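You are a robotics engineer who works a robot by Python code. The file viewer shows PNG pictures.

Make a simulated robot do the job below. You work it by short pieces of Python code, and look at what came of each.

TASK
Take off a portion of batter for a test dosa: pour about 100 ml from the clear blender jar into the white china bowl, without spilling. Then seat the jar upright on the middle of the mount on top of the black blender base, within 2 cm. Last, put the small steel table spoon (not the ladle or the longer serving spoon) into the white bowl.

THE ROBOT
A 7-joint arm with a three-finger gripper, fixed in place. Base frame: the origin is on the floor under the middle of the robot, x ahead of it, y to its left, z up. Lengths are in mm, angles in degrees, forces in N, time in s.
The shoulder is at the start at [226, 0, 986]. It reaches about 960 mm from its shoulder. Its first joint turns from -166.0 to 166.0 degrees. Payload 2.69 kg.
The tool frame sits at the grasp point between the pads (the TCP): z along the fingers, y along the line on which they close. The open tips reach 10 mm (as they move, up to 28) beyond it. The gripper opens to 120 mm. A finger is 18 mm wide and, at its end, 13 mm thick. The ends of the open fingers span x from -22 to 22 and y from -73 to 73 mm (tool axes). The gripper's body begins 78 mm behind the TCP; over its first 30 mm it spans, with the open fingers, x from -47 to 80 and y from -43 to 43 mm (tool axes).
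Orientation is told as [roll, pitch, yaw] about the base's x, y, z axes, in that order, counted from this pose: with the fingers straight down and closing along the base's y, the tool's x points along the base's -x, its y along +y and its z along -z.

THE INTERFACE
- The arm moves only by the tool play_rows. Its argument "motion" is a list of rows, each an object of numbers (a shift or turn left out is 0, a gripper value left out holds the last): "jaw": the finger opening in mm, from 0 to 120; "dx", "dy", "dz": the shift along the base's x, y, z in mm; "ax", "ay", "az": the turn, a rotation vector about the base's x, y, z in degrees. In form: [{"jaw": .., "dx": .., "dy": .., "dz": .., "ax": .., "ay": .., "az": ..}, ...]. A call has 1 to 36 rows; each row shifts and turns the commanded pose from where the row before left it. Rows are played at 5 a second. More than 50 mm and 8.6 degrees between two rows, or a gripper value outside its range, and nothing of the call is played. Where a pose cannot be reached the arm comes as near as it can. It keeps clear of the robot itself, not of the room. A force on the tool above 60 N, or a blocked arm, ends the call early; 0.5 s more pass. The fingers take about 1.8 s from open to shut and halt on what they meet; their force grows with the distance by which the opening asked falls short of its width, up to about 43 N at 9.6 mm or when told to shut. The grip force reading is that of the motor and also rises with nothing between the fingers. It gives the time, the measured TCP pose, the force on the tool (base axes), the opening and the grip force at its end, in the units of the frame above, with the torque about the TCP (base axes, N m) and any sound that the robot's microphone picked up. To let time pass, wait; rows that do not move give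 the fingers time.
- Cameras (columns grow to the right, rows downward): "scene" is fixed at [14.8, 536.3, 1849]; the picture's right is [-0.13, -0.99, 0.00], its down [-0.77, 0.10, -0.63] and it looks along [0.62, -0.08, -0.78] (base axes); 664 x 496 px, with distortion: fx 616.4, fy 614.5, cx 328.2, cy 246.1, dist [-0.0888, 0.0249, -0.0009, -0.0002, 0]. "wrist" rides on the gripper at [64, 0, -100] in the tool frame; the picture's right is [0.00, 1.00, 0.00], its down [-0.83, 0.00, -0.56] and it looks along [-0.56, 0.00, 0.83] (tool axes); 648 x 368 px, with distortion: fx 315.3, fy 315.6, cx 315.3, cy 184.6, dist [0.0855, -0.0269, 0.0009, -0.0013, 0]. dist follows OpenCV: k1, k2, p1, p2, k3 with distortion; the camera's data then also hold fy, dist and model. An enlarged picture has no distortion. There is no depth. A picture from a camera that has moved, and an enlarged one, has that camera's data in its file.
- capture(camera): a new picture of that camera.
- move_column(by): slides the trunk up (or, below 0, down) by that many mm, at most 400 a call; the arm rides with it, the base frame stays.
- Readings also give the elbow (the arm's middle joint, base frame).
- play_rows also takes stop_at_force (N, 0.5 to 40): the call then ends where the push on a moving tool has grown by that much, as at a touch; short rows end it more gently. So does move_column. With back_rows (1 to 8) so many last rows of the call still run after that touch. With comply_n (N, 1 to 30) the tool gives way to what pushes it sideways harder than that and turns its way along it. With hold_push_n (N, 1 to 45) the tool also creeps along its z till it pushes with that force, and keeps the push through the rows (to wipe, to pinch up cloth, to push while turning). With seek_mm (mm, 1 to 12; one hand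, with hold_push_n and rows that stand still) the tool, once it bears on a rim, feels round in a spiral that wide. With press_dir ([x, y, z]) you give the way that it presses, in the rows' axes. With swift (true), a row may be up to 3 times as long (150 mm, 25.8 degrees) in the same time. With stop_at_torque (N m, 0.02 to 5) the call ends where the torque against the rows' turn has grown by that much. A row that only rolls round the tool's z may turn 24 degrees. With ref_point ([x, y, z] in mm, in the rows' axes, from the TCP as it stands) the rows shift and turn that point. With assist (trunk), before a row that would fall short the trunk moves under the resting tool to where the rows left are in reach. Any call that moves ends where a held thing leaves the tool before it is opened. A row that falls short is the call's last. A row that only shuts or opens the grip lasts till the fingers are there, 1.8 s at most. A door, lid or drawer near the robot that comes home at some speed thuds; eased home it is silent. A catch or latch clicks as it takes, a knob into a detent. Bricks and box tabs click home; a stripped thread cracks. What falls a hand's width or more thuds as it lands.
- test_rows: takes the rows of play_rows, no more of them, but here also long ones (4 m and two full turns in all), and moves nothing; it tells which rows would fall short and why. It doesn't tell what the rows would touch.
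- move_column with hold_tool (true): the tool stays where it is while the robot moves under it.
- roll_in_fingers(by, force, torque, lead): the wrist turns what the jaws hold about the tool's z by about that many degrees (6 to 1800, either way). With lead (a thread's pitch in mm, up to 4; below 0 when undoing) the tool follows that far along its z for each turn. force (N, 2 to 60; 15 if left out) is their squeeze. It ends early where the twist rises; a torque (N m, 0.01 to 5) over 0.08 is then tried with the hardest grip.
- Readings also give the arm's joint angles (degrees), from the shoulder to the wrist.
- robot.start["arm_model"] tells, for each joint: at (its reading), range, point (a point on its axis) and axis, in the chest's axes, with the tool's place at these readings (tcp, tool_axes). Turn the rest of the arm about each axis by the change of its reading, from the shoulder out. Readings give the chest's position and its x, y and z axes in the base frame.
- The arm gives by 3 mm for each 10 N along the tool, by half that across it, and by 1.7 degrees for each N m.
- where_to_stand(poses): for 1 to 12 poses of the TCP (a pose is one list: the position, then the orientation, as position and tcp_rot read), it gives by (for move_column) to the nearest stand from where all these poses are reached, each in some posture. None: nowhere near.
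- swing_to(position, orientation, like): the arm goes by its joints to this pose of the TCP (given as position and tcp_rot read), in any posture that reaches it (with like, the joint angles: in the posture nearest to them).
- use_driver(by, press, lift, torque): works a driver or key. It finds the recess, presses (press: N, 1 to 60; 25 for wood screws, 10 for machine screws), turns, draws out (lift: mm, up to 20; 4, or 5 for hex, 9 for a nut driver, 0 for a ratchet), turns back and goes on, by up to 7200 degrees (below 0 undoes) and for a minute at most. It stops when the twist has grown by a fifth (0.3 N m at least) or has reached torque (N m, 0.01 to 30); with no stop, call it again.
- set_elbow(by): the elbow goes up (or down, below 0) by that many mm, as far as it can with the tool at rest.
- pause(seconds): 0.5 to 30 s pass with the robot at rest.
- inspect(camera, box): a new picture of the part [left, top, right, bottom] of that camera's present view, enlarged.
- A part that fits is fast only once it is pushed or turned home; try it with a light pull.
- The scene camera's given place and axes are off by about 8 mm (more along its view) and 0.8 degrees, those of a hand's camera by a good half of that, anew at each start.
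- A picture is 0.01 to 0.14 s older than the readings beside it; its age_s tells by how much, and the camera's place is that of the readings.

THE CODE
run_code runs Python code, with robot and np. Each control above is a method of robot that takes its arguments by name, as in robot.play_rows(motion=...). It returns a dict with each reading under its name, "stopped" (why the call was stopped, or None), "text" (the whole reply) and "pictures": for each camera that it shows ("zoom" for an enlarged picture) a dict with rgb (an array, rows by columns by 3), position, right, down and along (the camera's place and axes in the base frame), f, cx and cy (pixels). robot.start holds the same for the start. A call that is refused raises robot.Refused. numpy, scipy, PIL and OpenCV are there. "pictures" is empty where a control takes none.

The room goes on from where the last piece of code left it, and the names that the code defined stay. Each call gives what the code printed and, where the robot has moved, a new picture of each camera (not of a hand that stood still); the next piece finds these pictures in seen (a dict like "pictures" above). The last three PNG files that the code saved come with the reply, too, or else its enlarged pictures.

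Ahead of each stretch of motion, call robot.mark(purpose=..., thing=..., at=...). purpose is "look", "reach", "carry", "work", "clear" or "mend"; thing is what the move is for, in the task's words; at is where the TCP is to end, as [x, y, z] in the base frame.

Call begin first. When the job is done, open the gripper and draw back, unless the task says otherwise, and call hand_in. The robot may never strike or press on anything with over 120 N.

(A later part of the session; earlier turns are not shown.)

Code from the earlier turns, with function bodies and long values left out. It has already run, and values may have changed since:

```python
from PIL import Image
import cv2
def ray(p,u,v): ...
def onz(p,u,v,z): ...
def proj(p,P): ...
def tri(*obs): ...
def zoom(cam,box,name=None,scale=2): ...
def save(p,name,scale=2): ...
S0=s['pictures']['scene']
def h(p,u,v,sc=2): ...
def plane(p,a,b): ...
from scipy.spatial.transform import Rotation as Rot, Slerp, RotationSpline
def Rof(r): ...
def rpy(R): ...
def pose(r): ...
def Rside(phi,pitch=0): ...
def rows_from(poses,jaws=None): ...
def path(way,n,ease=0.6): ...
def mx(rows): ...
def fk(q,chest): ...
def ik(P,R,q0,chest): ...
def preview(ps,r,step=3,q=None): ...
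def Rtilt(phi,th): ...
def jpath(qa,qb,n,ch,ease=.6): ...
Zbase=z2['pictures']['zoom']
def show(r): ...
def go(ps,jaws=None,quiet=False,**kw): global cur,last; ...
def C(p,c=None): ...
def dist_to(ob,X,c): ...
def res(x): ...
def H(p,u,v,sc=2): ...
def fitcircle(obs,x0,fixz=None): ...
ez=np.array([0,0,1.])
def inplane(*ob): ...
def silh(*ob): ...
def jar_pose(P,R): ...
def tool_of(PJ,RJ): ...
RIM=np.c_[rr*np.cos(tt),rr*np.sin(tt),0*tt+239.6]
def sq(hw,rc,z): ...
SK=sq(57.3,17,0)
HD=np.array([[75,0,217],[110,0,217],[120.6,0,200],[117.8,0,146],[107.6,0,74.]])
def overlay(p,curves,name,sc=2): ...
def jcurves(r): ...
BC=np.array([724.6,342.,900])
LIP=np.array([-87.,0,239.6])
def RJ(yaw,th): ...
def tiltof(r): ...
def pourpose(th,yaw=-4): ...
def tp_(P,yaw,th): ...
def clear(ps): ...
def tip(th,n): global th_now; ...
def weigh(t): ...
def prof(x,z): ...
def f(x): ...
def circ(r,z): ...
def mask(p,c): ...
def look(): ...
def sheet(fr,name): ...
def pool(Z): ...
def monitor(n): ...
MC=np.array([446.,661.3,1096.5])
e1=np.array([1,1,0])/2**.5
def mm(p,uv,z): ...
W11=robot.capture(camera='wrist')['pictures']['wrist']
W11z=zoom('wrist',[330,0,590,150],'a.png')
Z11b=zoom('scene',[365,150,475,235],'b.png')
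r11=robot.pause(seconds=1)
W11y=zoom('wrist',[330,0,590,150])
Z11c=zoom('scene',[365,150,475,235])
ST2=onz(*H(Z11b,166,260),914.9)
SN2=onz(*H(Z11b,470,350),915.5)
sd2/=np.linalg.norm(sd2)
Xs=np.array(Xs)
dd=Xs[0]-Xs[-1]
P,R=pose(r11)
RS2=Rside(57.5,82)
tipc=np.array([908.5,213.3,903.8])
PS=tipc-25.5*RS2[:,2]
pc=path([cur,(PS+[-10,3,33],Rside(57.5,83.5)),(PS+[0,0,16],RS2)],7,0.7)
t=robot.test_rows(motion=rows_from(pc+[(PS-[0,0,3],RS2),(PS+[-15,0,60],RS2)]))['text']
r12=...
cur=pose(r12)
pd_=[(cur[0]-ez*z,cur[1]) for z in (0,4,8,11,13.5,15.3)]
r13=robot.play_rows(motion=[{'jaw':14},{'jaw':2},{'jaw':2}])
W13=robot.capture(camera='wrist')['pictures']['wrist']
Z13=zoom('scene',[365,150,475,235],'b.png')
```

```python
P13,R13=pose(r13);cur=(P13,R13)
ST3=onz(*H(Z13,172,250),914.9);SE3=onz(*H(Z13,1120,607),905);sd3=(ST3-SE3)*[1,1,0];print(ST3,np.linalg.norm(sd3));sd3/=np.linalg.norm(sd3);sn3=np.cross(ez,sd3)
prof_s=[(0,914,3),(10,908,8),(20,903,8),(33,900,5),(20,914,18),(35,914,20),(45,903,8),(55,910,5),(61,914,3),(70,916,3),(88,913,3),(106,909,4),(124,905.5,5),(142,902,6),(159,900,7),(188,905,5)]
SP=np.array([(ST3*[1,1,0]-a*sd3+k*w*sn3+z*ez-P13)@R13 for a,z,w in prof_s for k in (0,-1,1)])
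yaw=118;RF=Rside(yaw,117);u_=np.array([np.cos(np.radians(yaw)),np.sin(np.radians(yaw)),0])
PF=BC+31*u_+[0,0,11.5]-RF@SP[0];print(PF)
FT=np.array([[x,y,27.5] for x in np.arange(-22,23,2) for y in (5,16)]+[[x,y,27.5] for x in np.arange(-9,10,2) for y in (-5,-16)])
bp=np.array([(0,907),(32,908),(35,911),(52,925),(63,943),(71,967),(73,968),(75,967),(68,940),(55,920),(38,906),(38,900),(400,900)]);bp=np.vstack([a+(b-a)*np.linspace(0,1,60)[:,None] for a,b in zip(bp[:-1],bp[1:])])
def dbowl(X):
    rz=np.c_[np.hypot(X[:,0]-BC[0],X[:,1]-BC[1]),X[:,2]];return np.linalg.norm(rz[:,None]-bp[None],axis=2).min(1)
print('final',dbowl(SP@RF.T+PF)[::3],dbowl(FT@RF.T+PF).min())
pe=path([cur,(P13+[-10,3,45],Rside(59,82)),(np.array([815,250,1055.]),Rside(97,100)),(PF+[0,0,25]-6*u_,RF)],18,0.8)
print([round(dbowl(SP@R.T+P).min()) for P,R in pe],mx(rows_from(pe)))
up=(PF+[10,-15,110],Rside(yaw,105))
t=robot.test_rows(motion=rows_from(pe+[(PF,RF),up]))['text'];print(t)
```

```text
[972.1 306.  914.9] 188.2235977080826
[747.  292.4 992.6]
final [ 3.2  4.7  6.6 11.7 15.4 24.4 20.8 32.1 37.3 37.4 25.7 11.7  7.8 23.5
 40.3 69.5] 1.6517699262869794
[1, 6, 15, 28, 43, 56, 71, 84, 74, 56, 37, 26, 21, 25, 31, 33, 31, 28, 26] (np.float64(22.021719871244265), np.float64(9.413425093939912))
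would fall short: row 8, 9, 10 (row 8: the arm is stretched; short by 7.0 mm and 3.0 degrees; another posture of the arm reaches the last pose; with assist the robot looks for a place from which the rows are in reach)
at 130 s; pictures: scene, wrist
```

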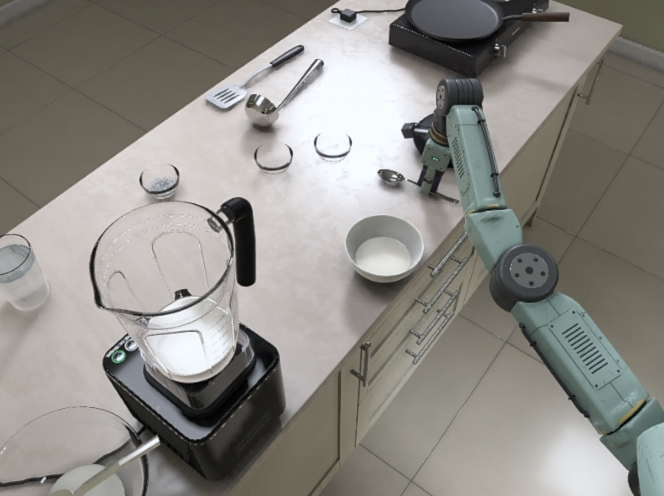

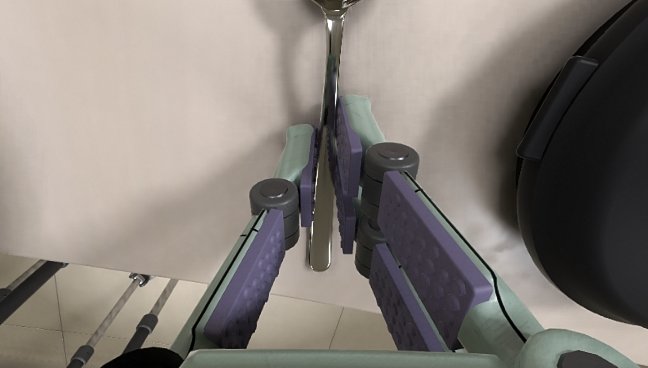

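```python
PF=BC+30*u_+[0,0,13]-RF@SP[0]
pe=path([cur,(P13+[-18,0,42],Rside(60,80)),(np.array([795,245,1040.]),Rside(95,92)),(PF+[0,0,25]-6*u_,RF)],21,0.7)
cl=[round(dbowl(SP@R.T+P).min()) for P,R in pe];print(cl,[round(dbowl(FT@R.T+P).min()) for P,R in pe],mx(rows_from(pe)))
t=robot.test_rows(motion=rows_from(pe+[(PF,RF),up]))['text'];print(t)
if 'every row' in t and min(cl[5:])>=18 and mx(rows_from(pe))[1]<8.6:
    robot.mark(purpose='carry',thing='small steel table spoon',at=PF.tolist())
    r14=go(pe)
    P,R=pose(r14);print(cur[0])
    Z14=zoom('scene',[320,160,450,290]);overlay(Z14,[(SP@R.T+P)[[0,3,6,9]+list(range(18,48,3))]],'a.png')
    W14=robot.capture(camera='wrist')['pictures']['wrist'];overlay(W14,[circ(74.6,967.6)[(circ(74.6,967.6)-W14['position'])@W14['along']>70]],'b.png')
```

```text
[1, 7, 15, 26, 37, 46, 57, 70, 68, 52, 36, 28, 25, 28, 31, 35, 36, 34, 33, 31, 29, 27] [3, 9, 17, 28, 39, 49, 60, 73, 80, 70, 62, 56, 49, 43, 39, 35, 31, 29, 27, 25, 24, 23] (np.float64(20.95732573112317), np.float64(7.724607304662871))
every row is in reach
{'stopped': None, 'time': 134.4, 'position': [751.2, 287.0, 1017.3], 'tcp_rot': [-0.3, -27.2, -62.0], 'contact_force': [0.2, 0.3, -0.3], 'wrist_torque': [-0.06, -0.04, -0.01], 'width': 9.1, 'gripper_force': 43.3, 'joint angles': [-68.2, 100.0, 64.3, 61.0, -112.6, -105.1, 58.3], 'elbow': [385.9, 313.7, 1067.0], 'chest position': [125.9, -0.6, 987.3]}
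["joints allow a turn about the tool's z of: [110.0, -240.0]"]
[ 750.3  286.2 1019.1]
at 134 s; pictures: scene, wrist, a.png, b.png
```

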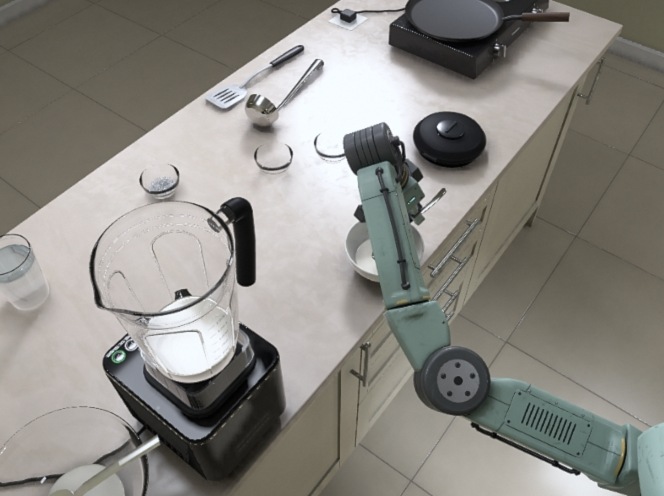

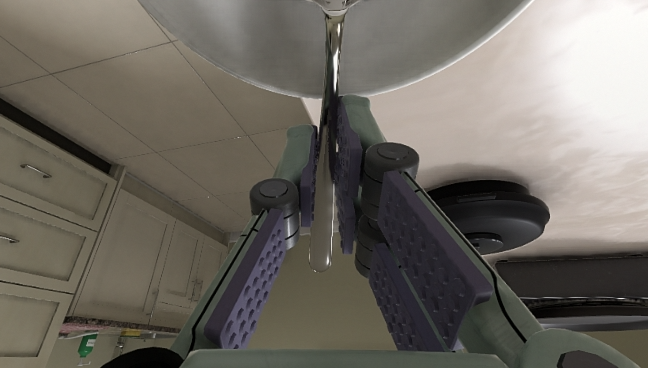

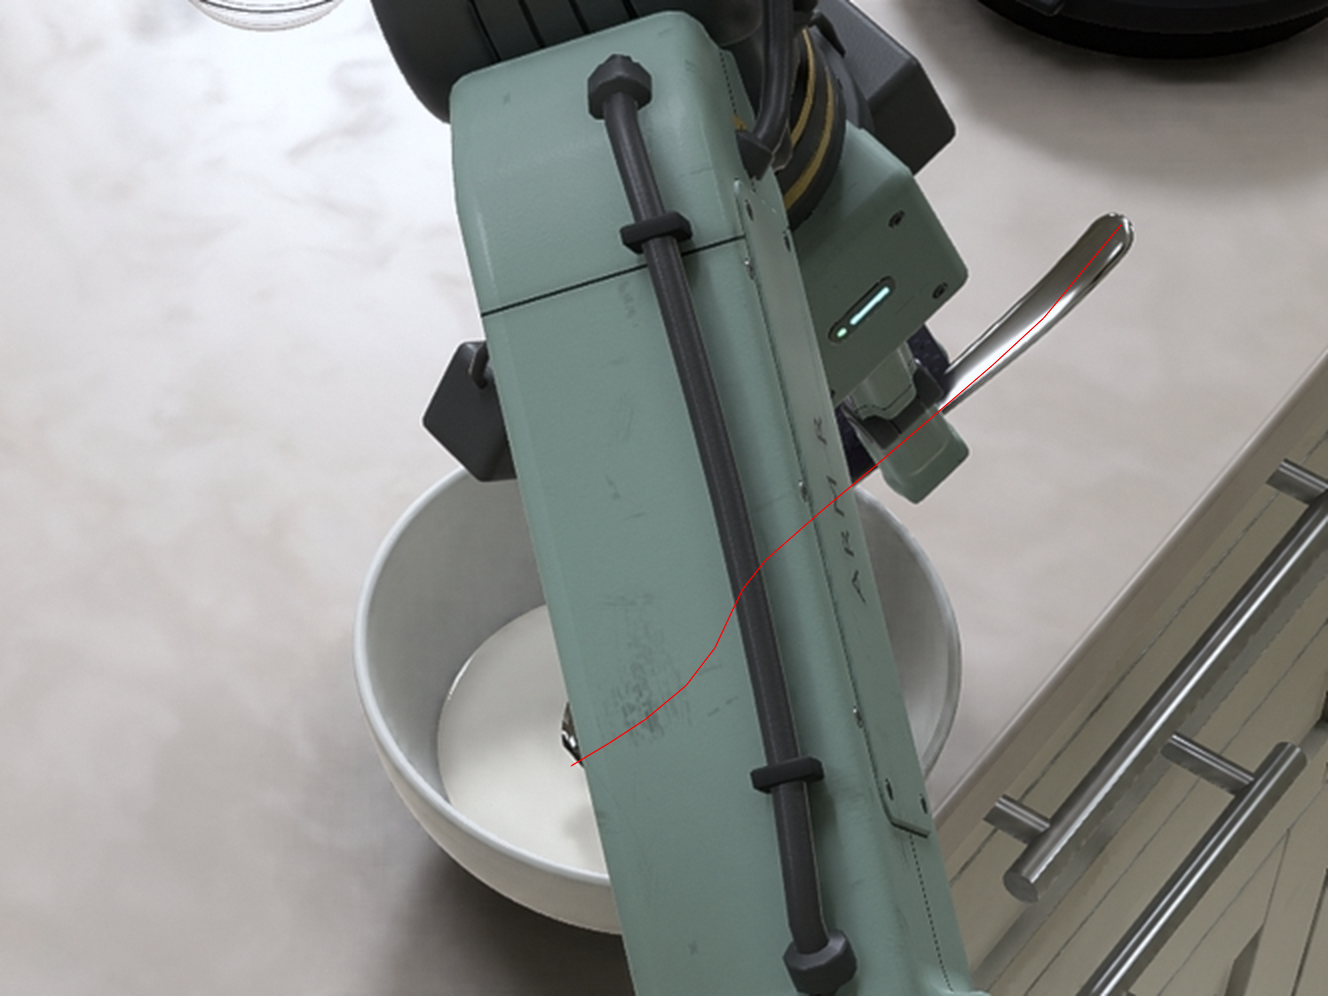

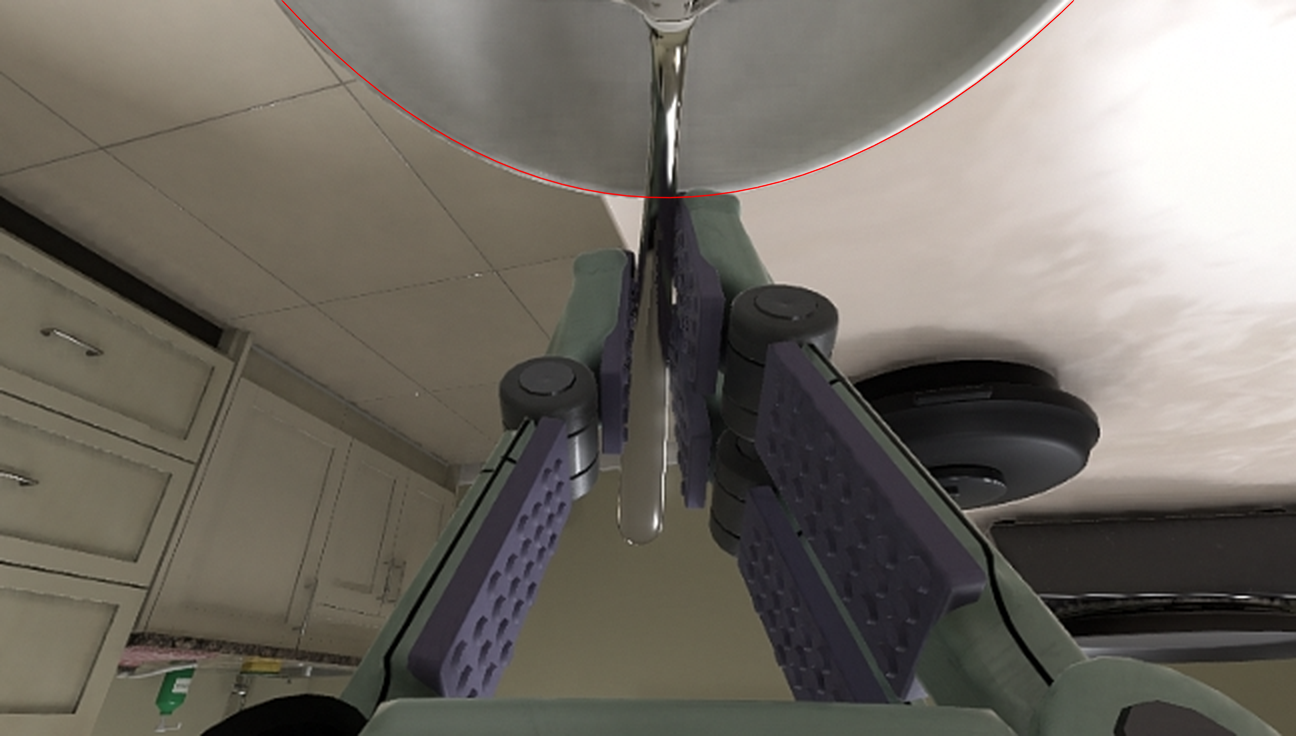

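```python
cur=pose(r14)
pf=path([cur,(PF,cur[1])],6,0.6)
r15=go(pf,stop_at_force=2.5)
P,R=pose(r15);print(dbowl(SP@R.T+P)[::3],dbowl(FT@R.T+P).min())
if P[2]<PF[2]+5:
    robot.mark(purpose='clear',thing='small steel table spoon',at=[800,215,1085])
    r16=robot.play_rows(motion=[{'jaw':14},{'jaw':20},{'jaw':28}]);show(r16)
W16=robot.capture(camera='wrist')['pictures']['wrist'];save(W16,'a.png')
Z16=zoom('scene',[320,160,450,290],'b.png')
```

```text
{'stopped': None, 'time': 136.1, 'position': [746.1, 290.6, 995.3], 'tcp_rot': [-0.3, -27.2, -62.0], 'contact_force': [0.7, -0.7, -0.4], 'wrist_torque': [-0.01, 0.0, 0.02], 'width': 9.1, 'gripper_force': 42.7, 'joint angles': [-70.2, 98.2, 65.7, 64.0, -112.6, -103.1, 58.6], 'elbow': [378.9, 324.7, 1052.7], 'chest position': [125.8, -0.7, 987.2]}
["joints allow a turn about the tool's z of: [110.0, -240.0]"]
[ 5.8  7.1  9.1 14.1 17.9 26.8 23.2 34.5 38.3 37.4 25.2 11.3 10.8 26.3
 43.  72.3] 3.3550544214975657
{'stopped': None, 'time': 137.5, 'position': [746.4, 290.7, 995.0], 'tcp_rot': [-0.3, -27.2, -62.0], 'contact_force': [-1.0, 0.2, 0.4], 'wrist_torque': [0.0, 0.02, 0.02], 'width': 27.9, 'gripper_force': 0.2, 'joint angles': [-70.1, 98.2, 65.7, 63.9, -112.5, -103.2, 58.6], 'elbow': [380.0, 323.5, 1049.3], 'chest position': [125.8, -0.7, 987.2]}
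['mean force: [-0.07, 0.13, -0.05]', "joints allow a turn about the tool's z of: [110.0, -240.0]"]
at 138 s; pictures: scene, wrist, a.png, b.png
```

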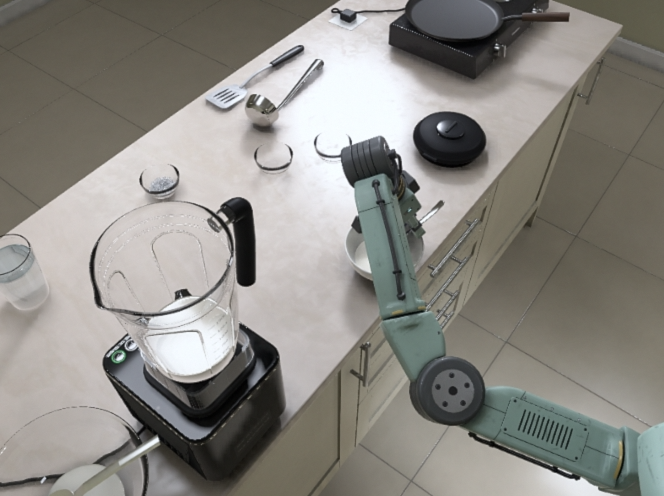

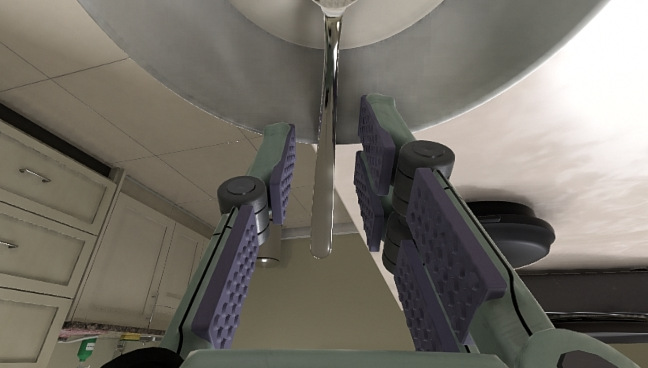

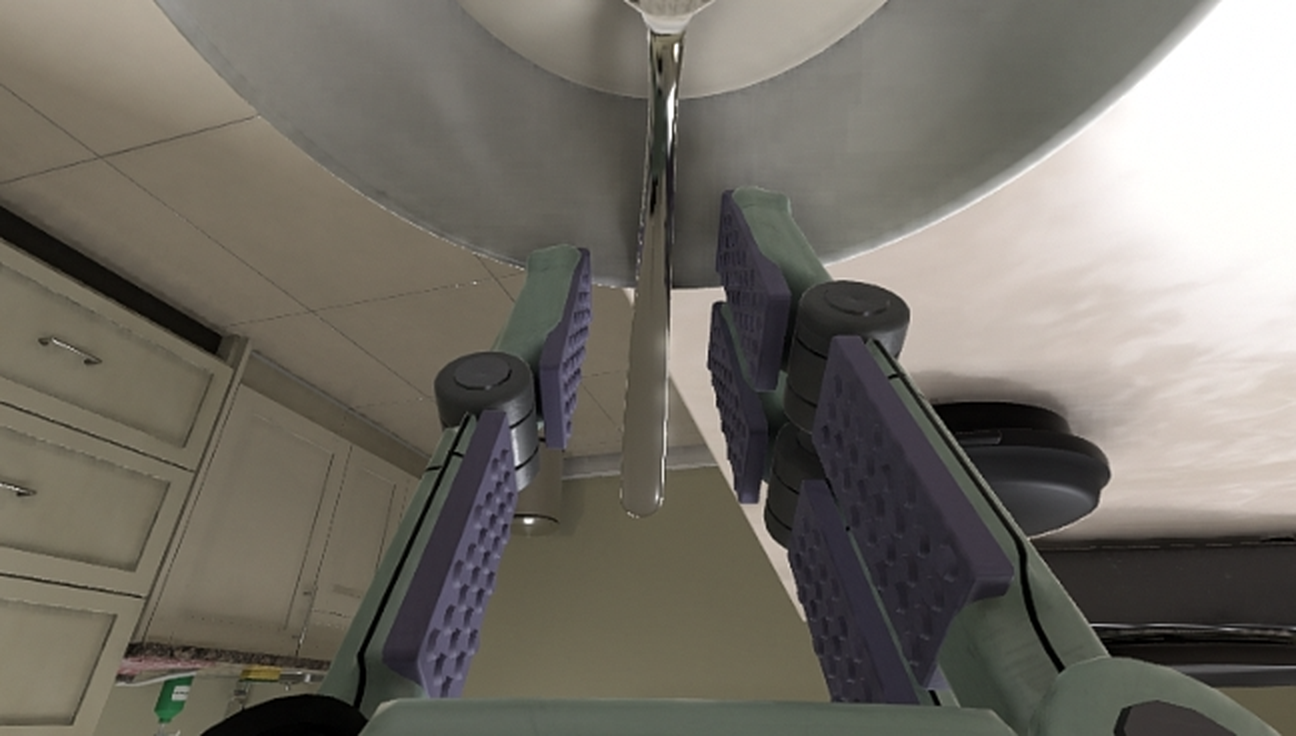

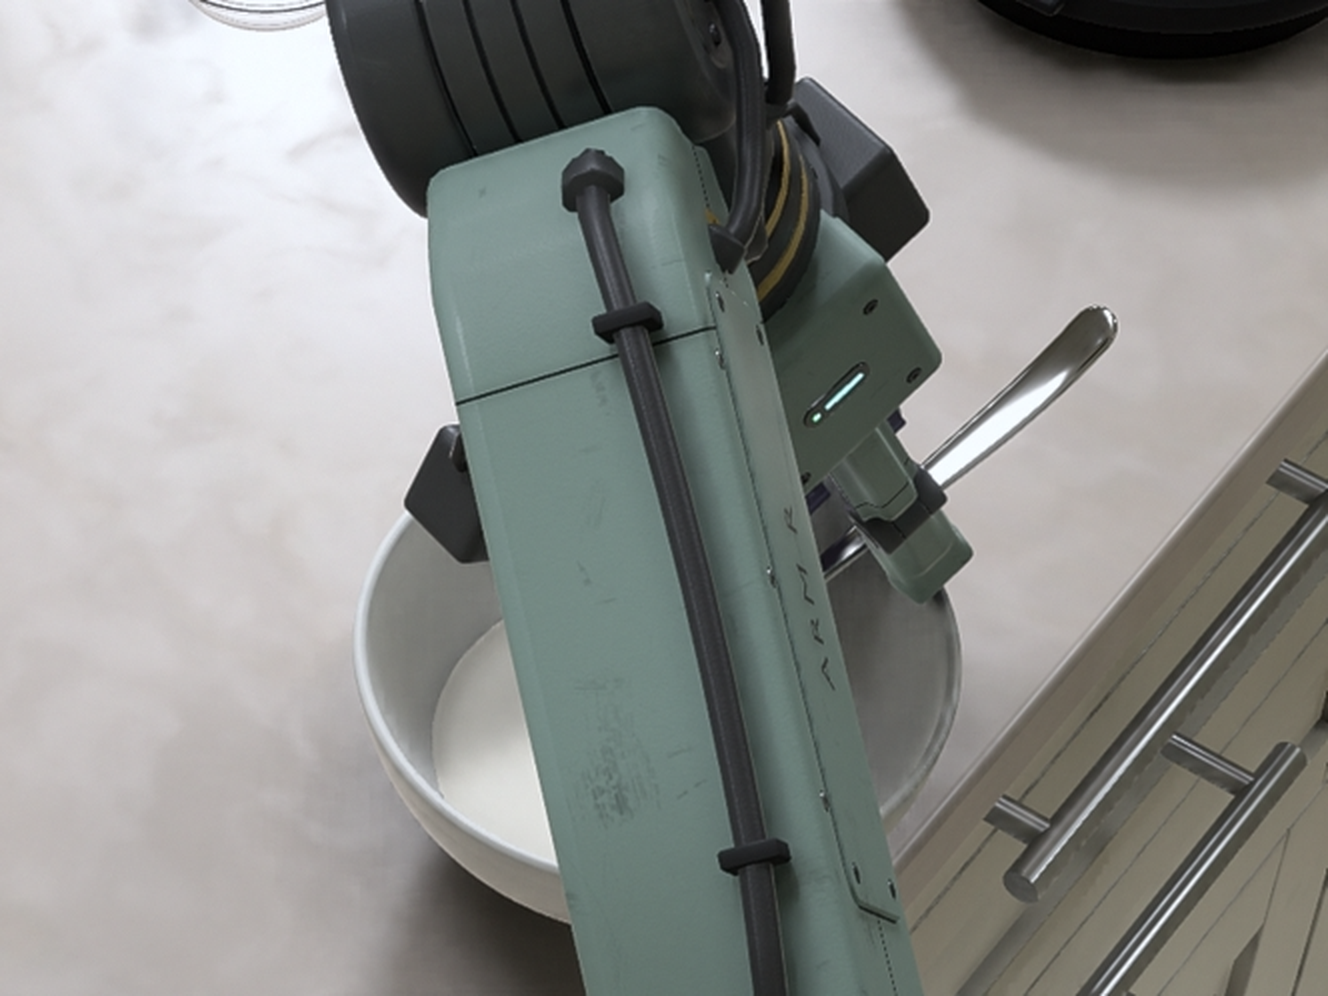

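```python
cur=pose(r16)
RE=Rot.from_rotvec([0,-np.radians(18),0]).as_matrix()@Rside(105,92)
PE=np.array([815,185,1110.])
pg=path([cur,(cur[0]+[-3,8,50],cur[1]),(np.array([770,262,1095.]),Slerp([0,1],Rot.from_matrix([cur[1],RE]))(.5).as_matrix()),(PE,RE)],13,0.7)
jw=np.interp(np.arange(14),[0,3,13],[28,30,110])
t=robot.test_rows(motion=rows_from(pg,jw))['text'];print(t,mx(rows_from(pg)))
for P,R in pg: print(P+28*R[:,2])
if 'every row' in t and mx(rows_from(pg))[1]<8.6:
    robot.mark(purpose='clear',thing='small steel table spoon',at=PE.tolist())
    r17=go(pg,jw)
    Z17=zoom('scene',[320,160,450,290],'a.png')
    Z18=zoom('scene',[60,190,300,440],'b.png')
    S18=robot.capture(camera='scene')['pictures']['scene']
    d=np.abs(cv2.GaussianBlur(S18['rgb'].astype(float),(0,0),1)-cv2.GaussianBlur(S0['rgb'].astype(float),(0,0),1))
    Image.fromarray(np.hstack([S18['rgb'],np.clip(d*3,0,255).astype(np.uint8)])).save('c.png')
```

```text
every row is in reach (np.float64(25.9025045366393), np.float64(6.0332551555261995))
[752.3 279.3 970.1]
[751.4 281.3 976.4]
[750.4 283.6 985.4]
[749.6 285.8 998.9]
[ 749.3  287.2 1015.9]
[ 751.6  285.1 1034.1]
[ 761.2  274.5 1052.8]
[ 774.3  259.2 1066.7]
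[ 786.4  243.4 1073.8]
[ 798.2  225.7 1078.8]
[ 808.2  209.7 1081.7]
[ 815.6  197.7 1082.9]
[ 820.5  189.6 1083.4]
[ 823.9  184.1 1083.5]
{'stopped': None, 'time': 140.5, 'position': [816.8, 184.7, 1110.2], 'tcp_rot': [17.5, -6.4, -76.4], 'contact_force': [0.3, -0.5, -0.6], 'wrist_torque': [-0.02, 0.01, -0.02], 'width': 110.4, 'gripper_force': 0.0, 'joint angles': [-55.7, 114.8, 68.3, 63.2, -101.5, -100.9, 60.2], 'elbow': [433.4, 248.6, 1150.0], 'chest position': [125.8, -0.8, 986.9]}
["joints allow a turn about the tool's z of: [110.0, -230.0]"]
at 140 s; pictures: scene, wrist, a.png, b.png, c.png
```

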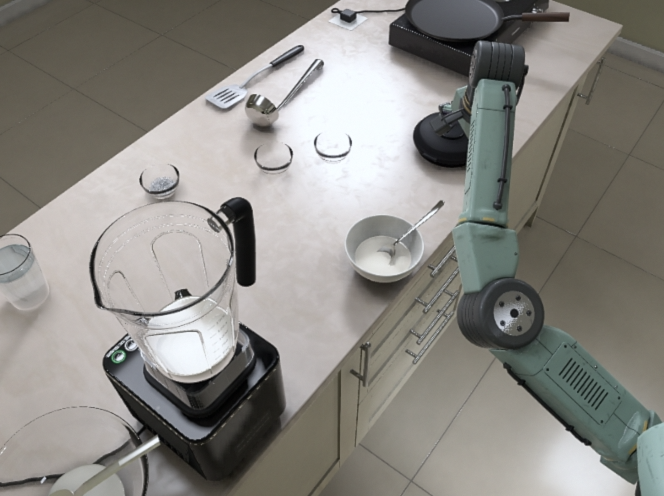

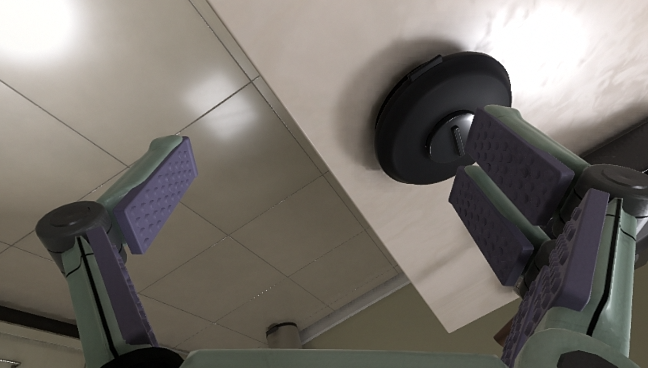

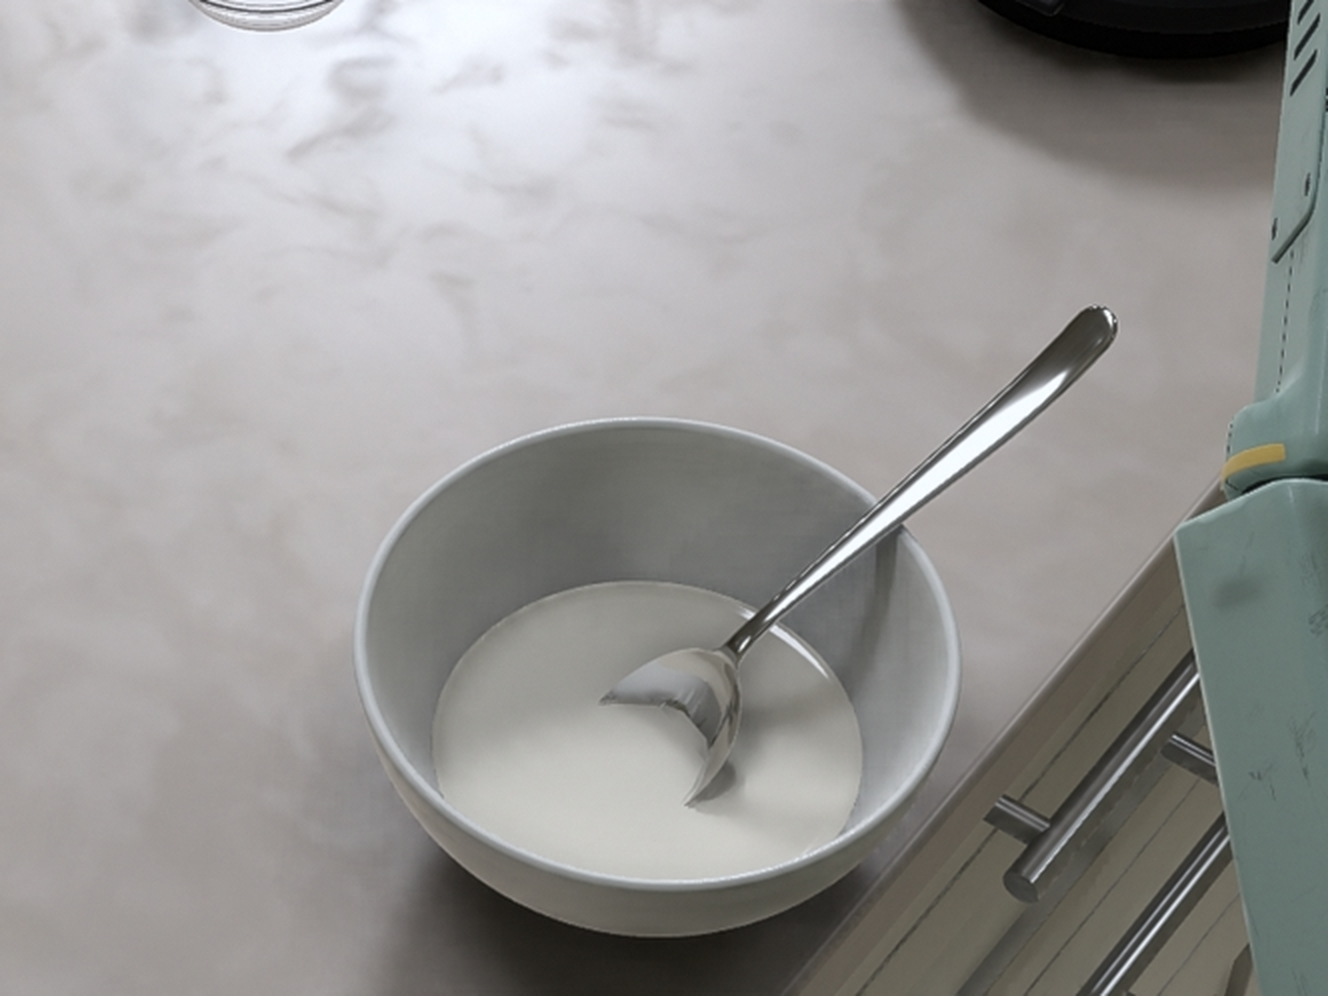

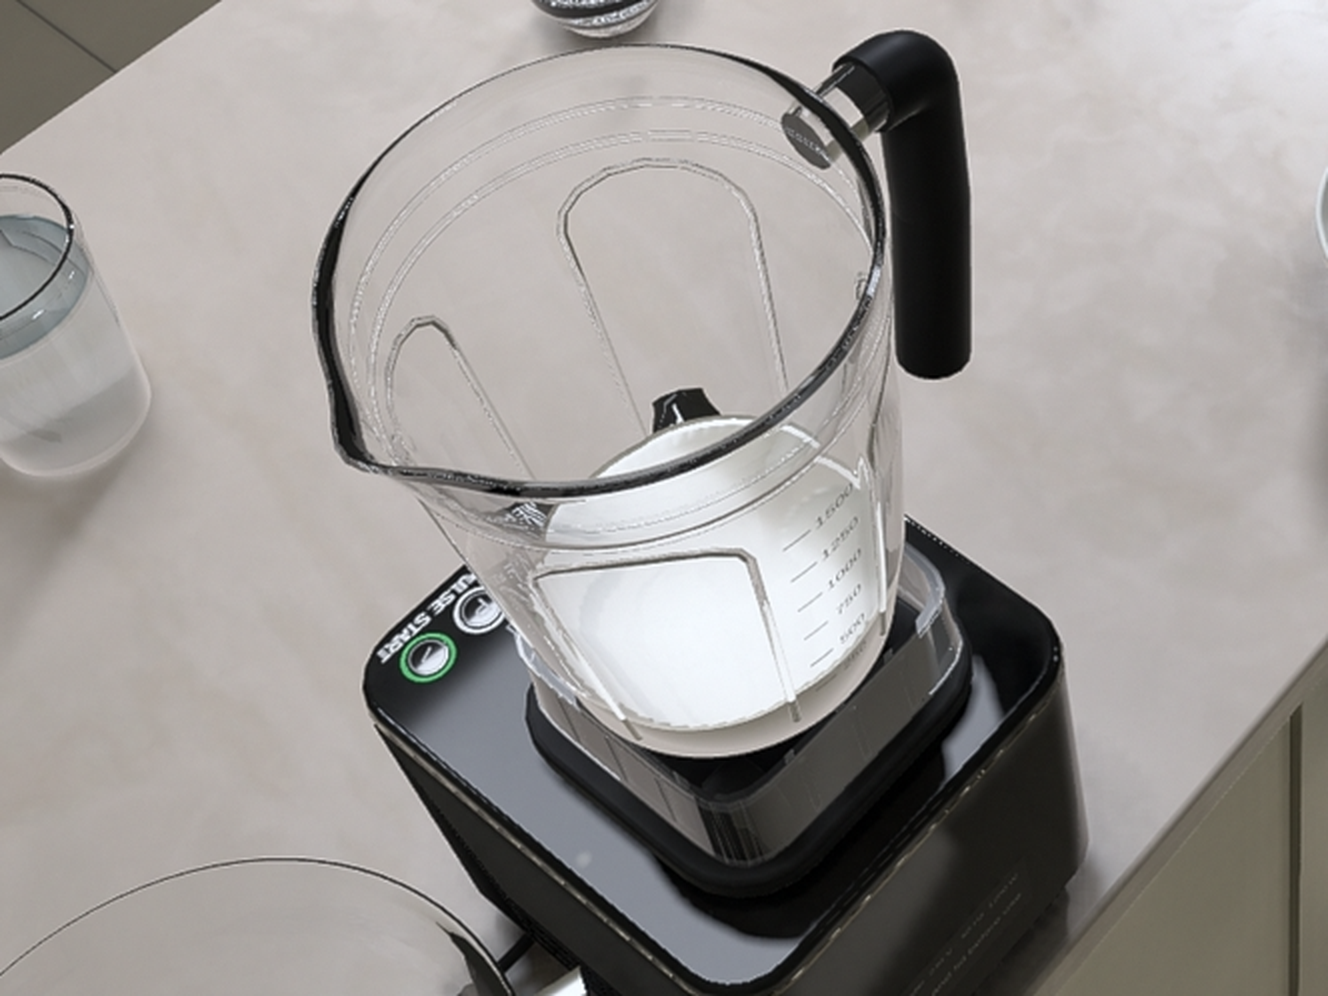

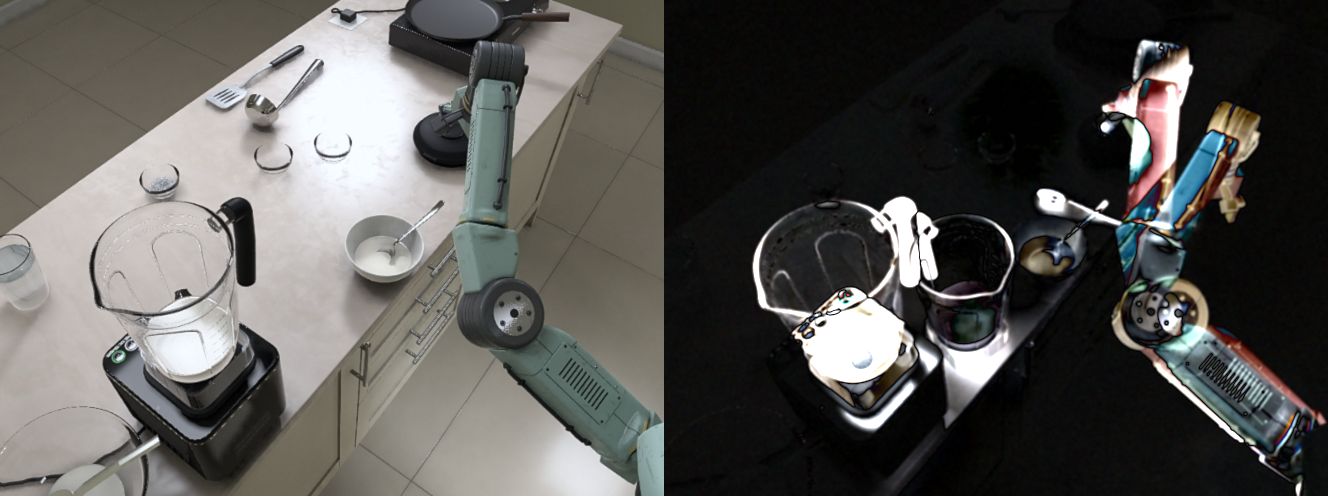

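```python
overlay(Z18,[c@RJ(-45,0).T+MC+e1*1.3 for c in (RIM,SK,HD)],'a.png')
Zs=zoom('scene',[0,385,175,495],'b.png')
a=onz(*H(S0,320,880),1010);b=onz(*H(S0,150,988),925);print(a,b,np.linalg.norm(a-b))
```

```text
[ 376.7  733.9 1010. ] [341.7 880.1 925. ] 172.69050768906723
at 140 s; pictures: a.png, b.png
```

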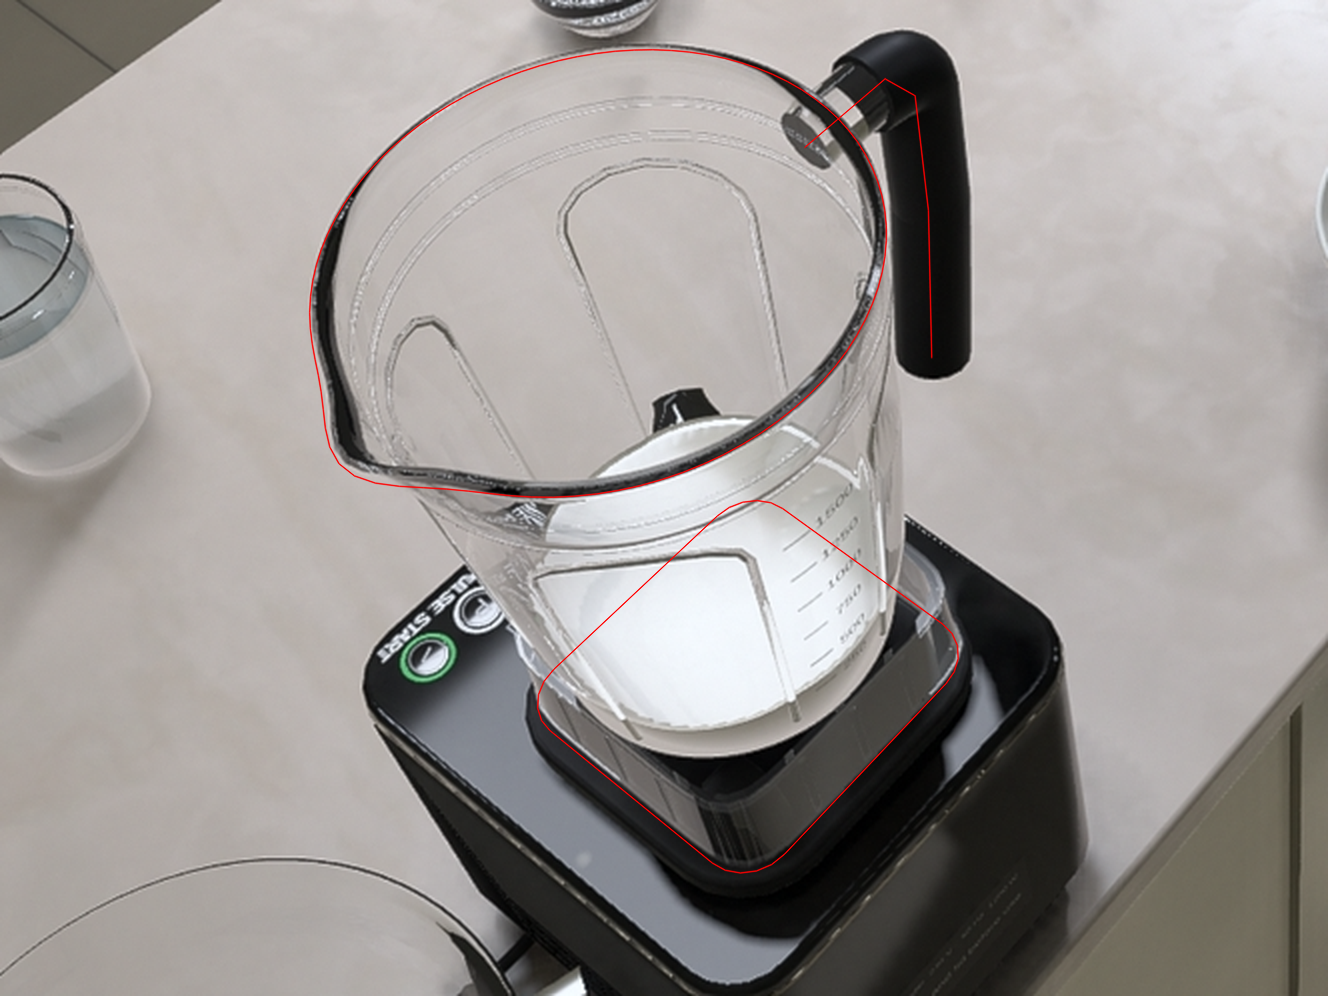

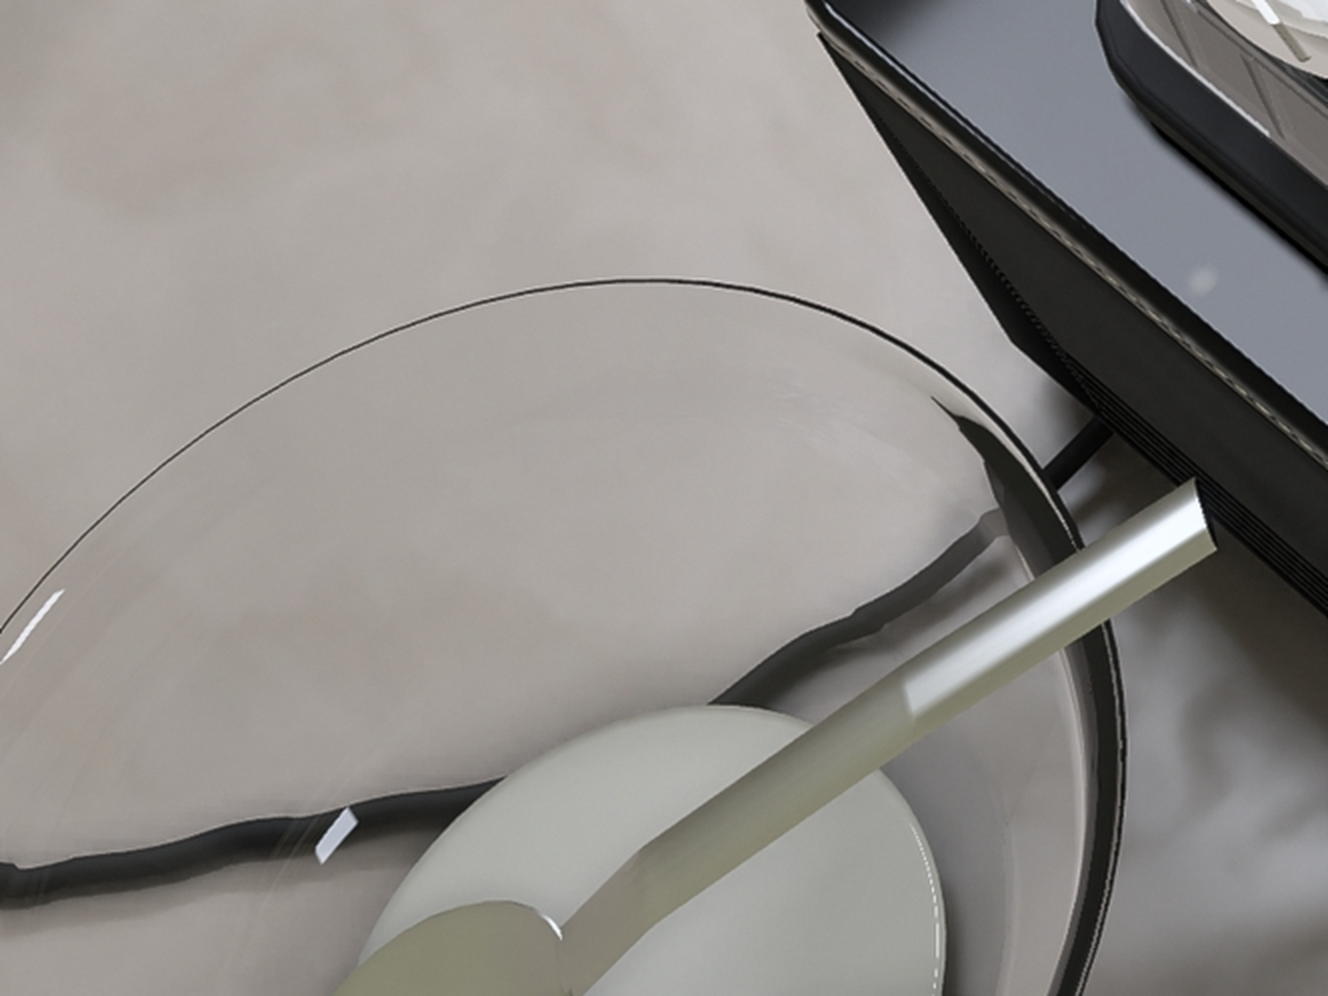

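```python
X=onz(*H(Zs,1203,280),1084);print(X,MC+RJ(-45,0)@LIP)
u,v=proj(C(S0),X)[0]
Zd=zoom('scene',[int(u-40),int(v-30),int(u+40),int(v+30)],'a.png',1)
u,v=proj(C(Zbase),X)[0].astype(int);Image.fromarray(Zbase['rgb'][v-70:v+70,u-93:u+93]).resize((664,498)).save('b.png')
```

```text
[ 390.9  720.  1084. ] [ 384.5  722.8 1336.1]
at 140 s; pictures: a.png, b.png
```

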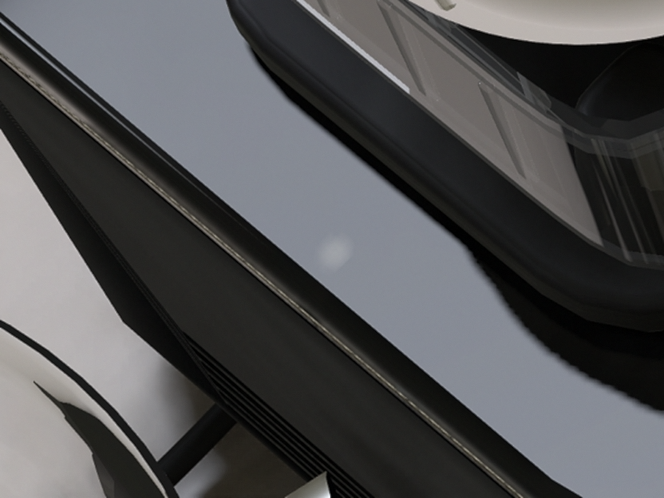

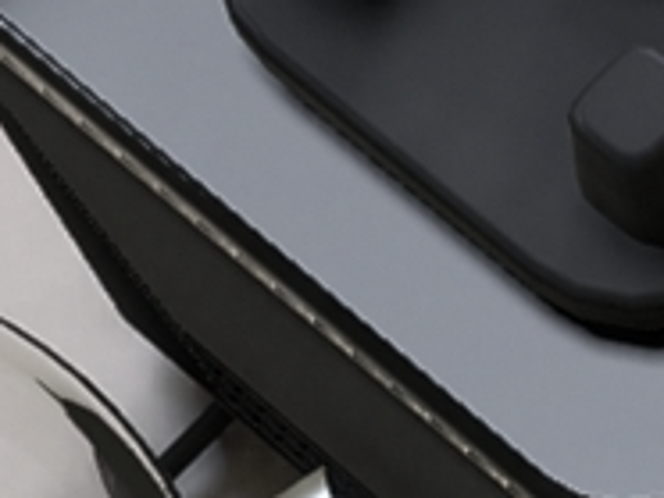

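Request:
hand_in()

```text
Handed in.
```

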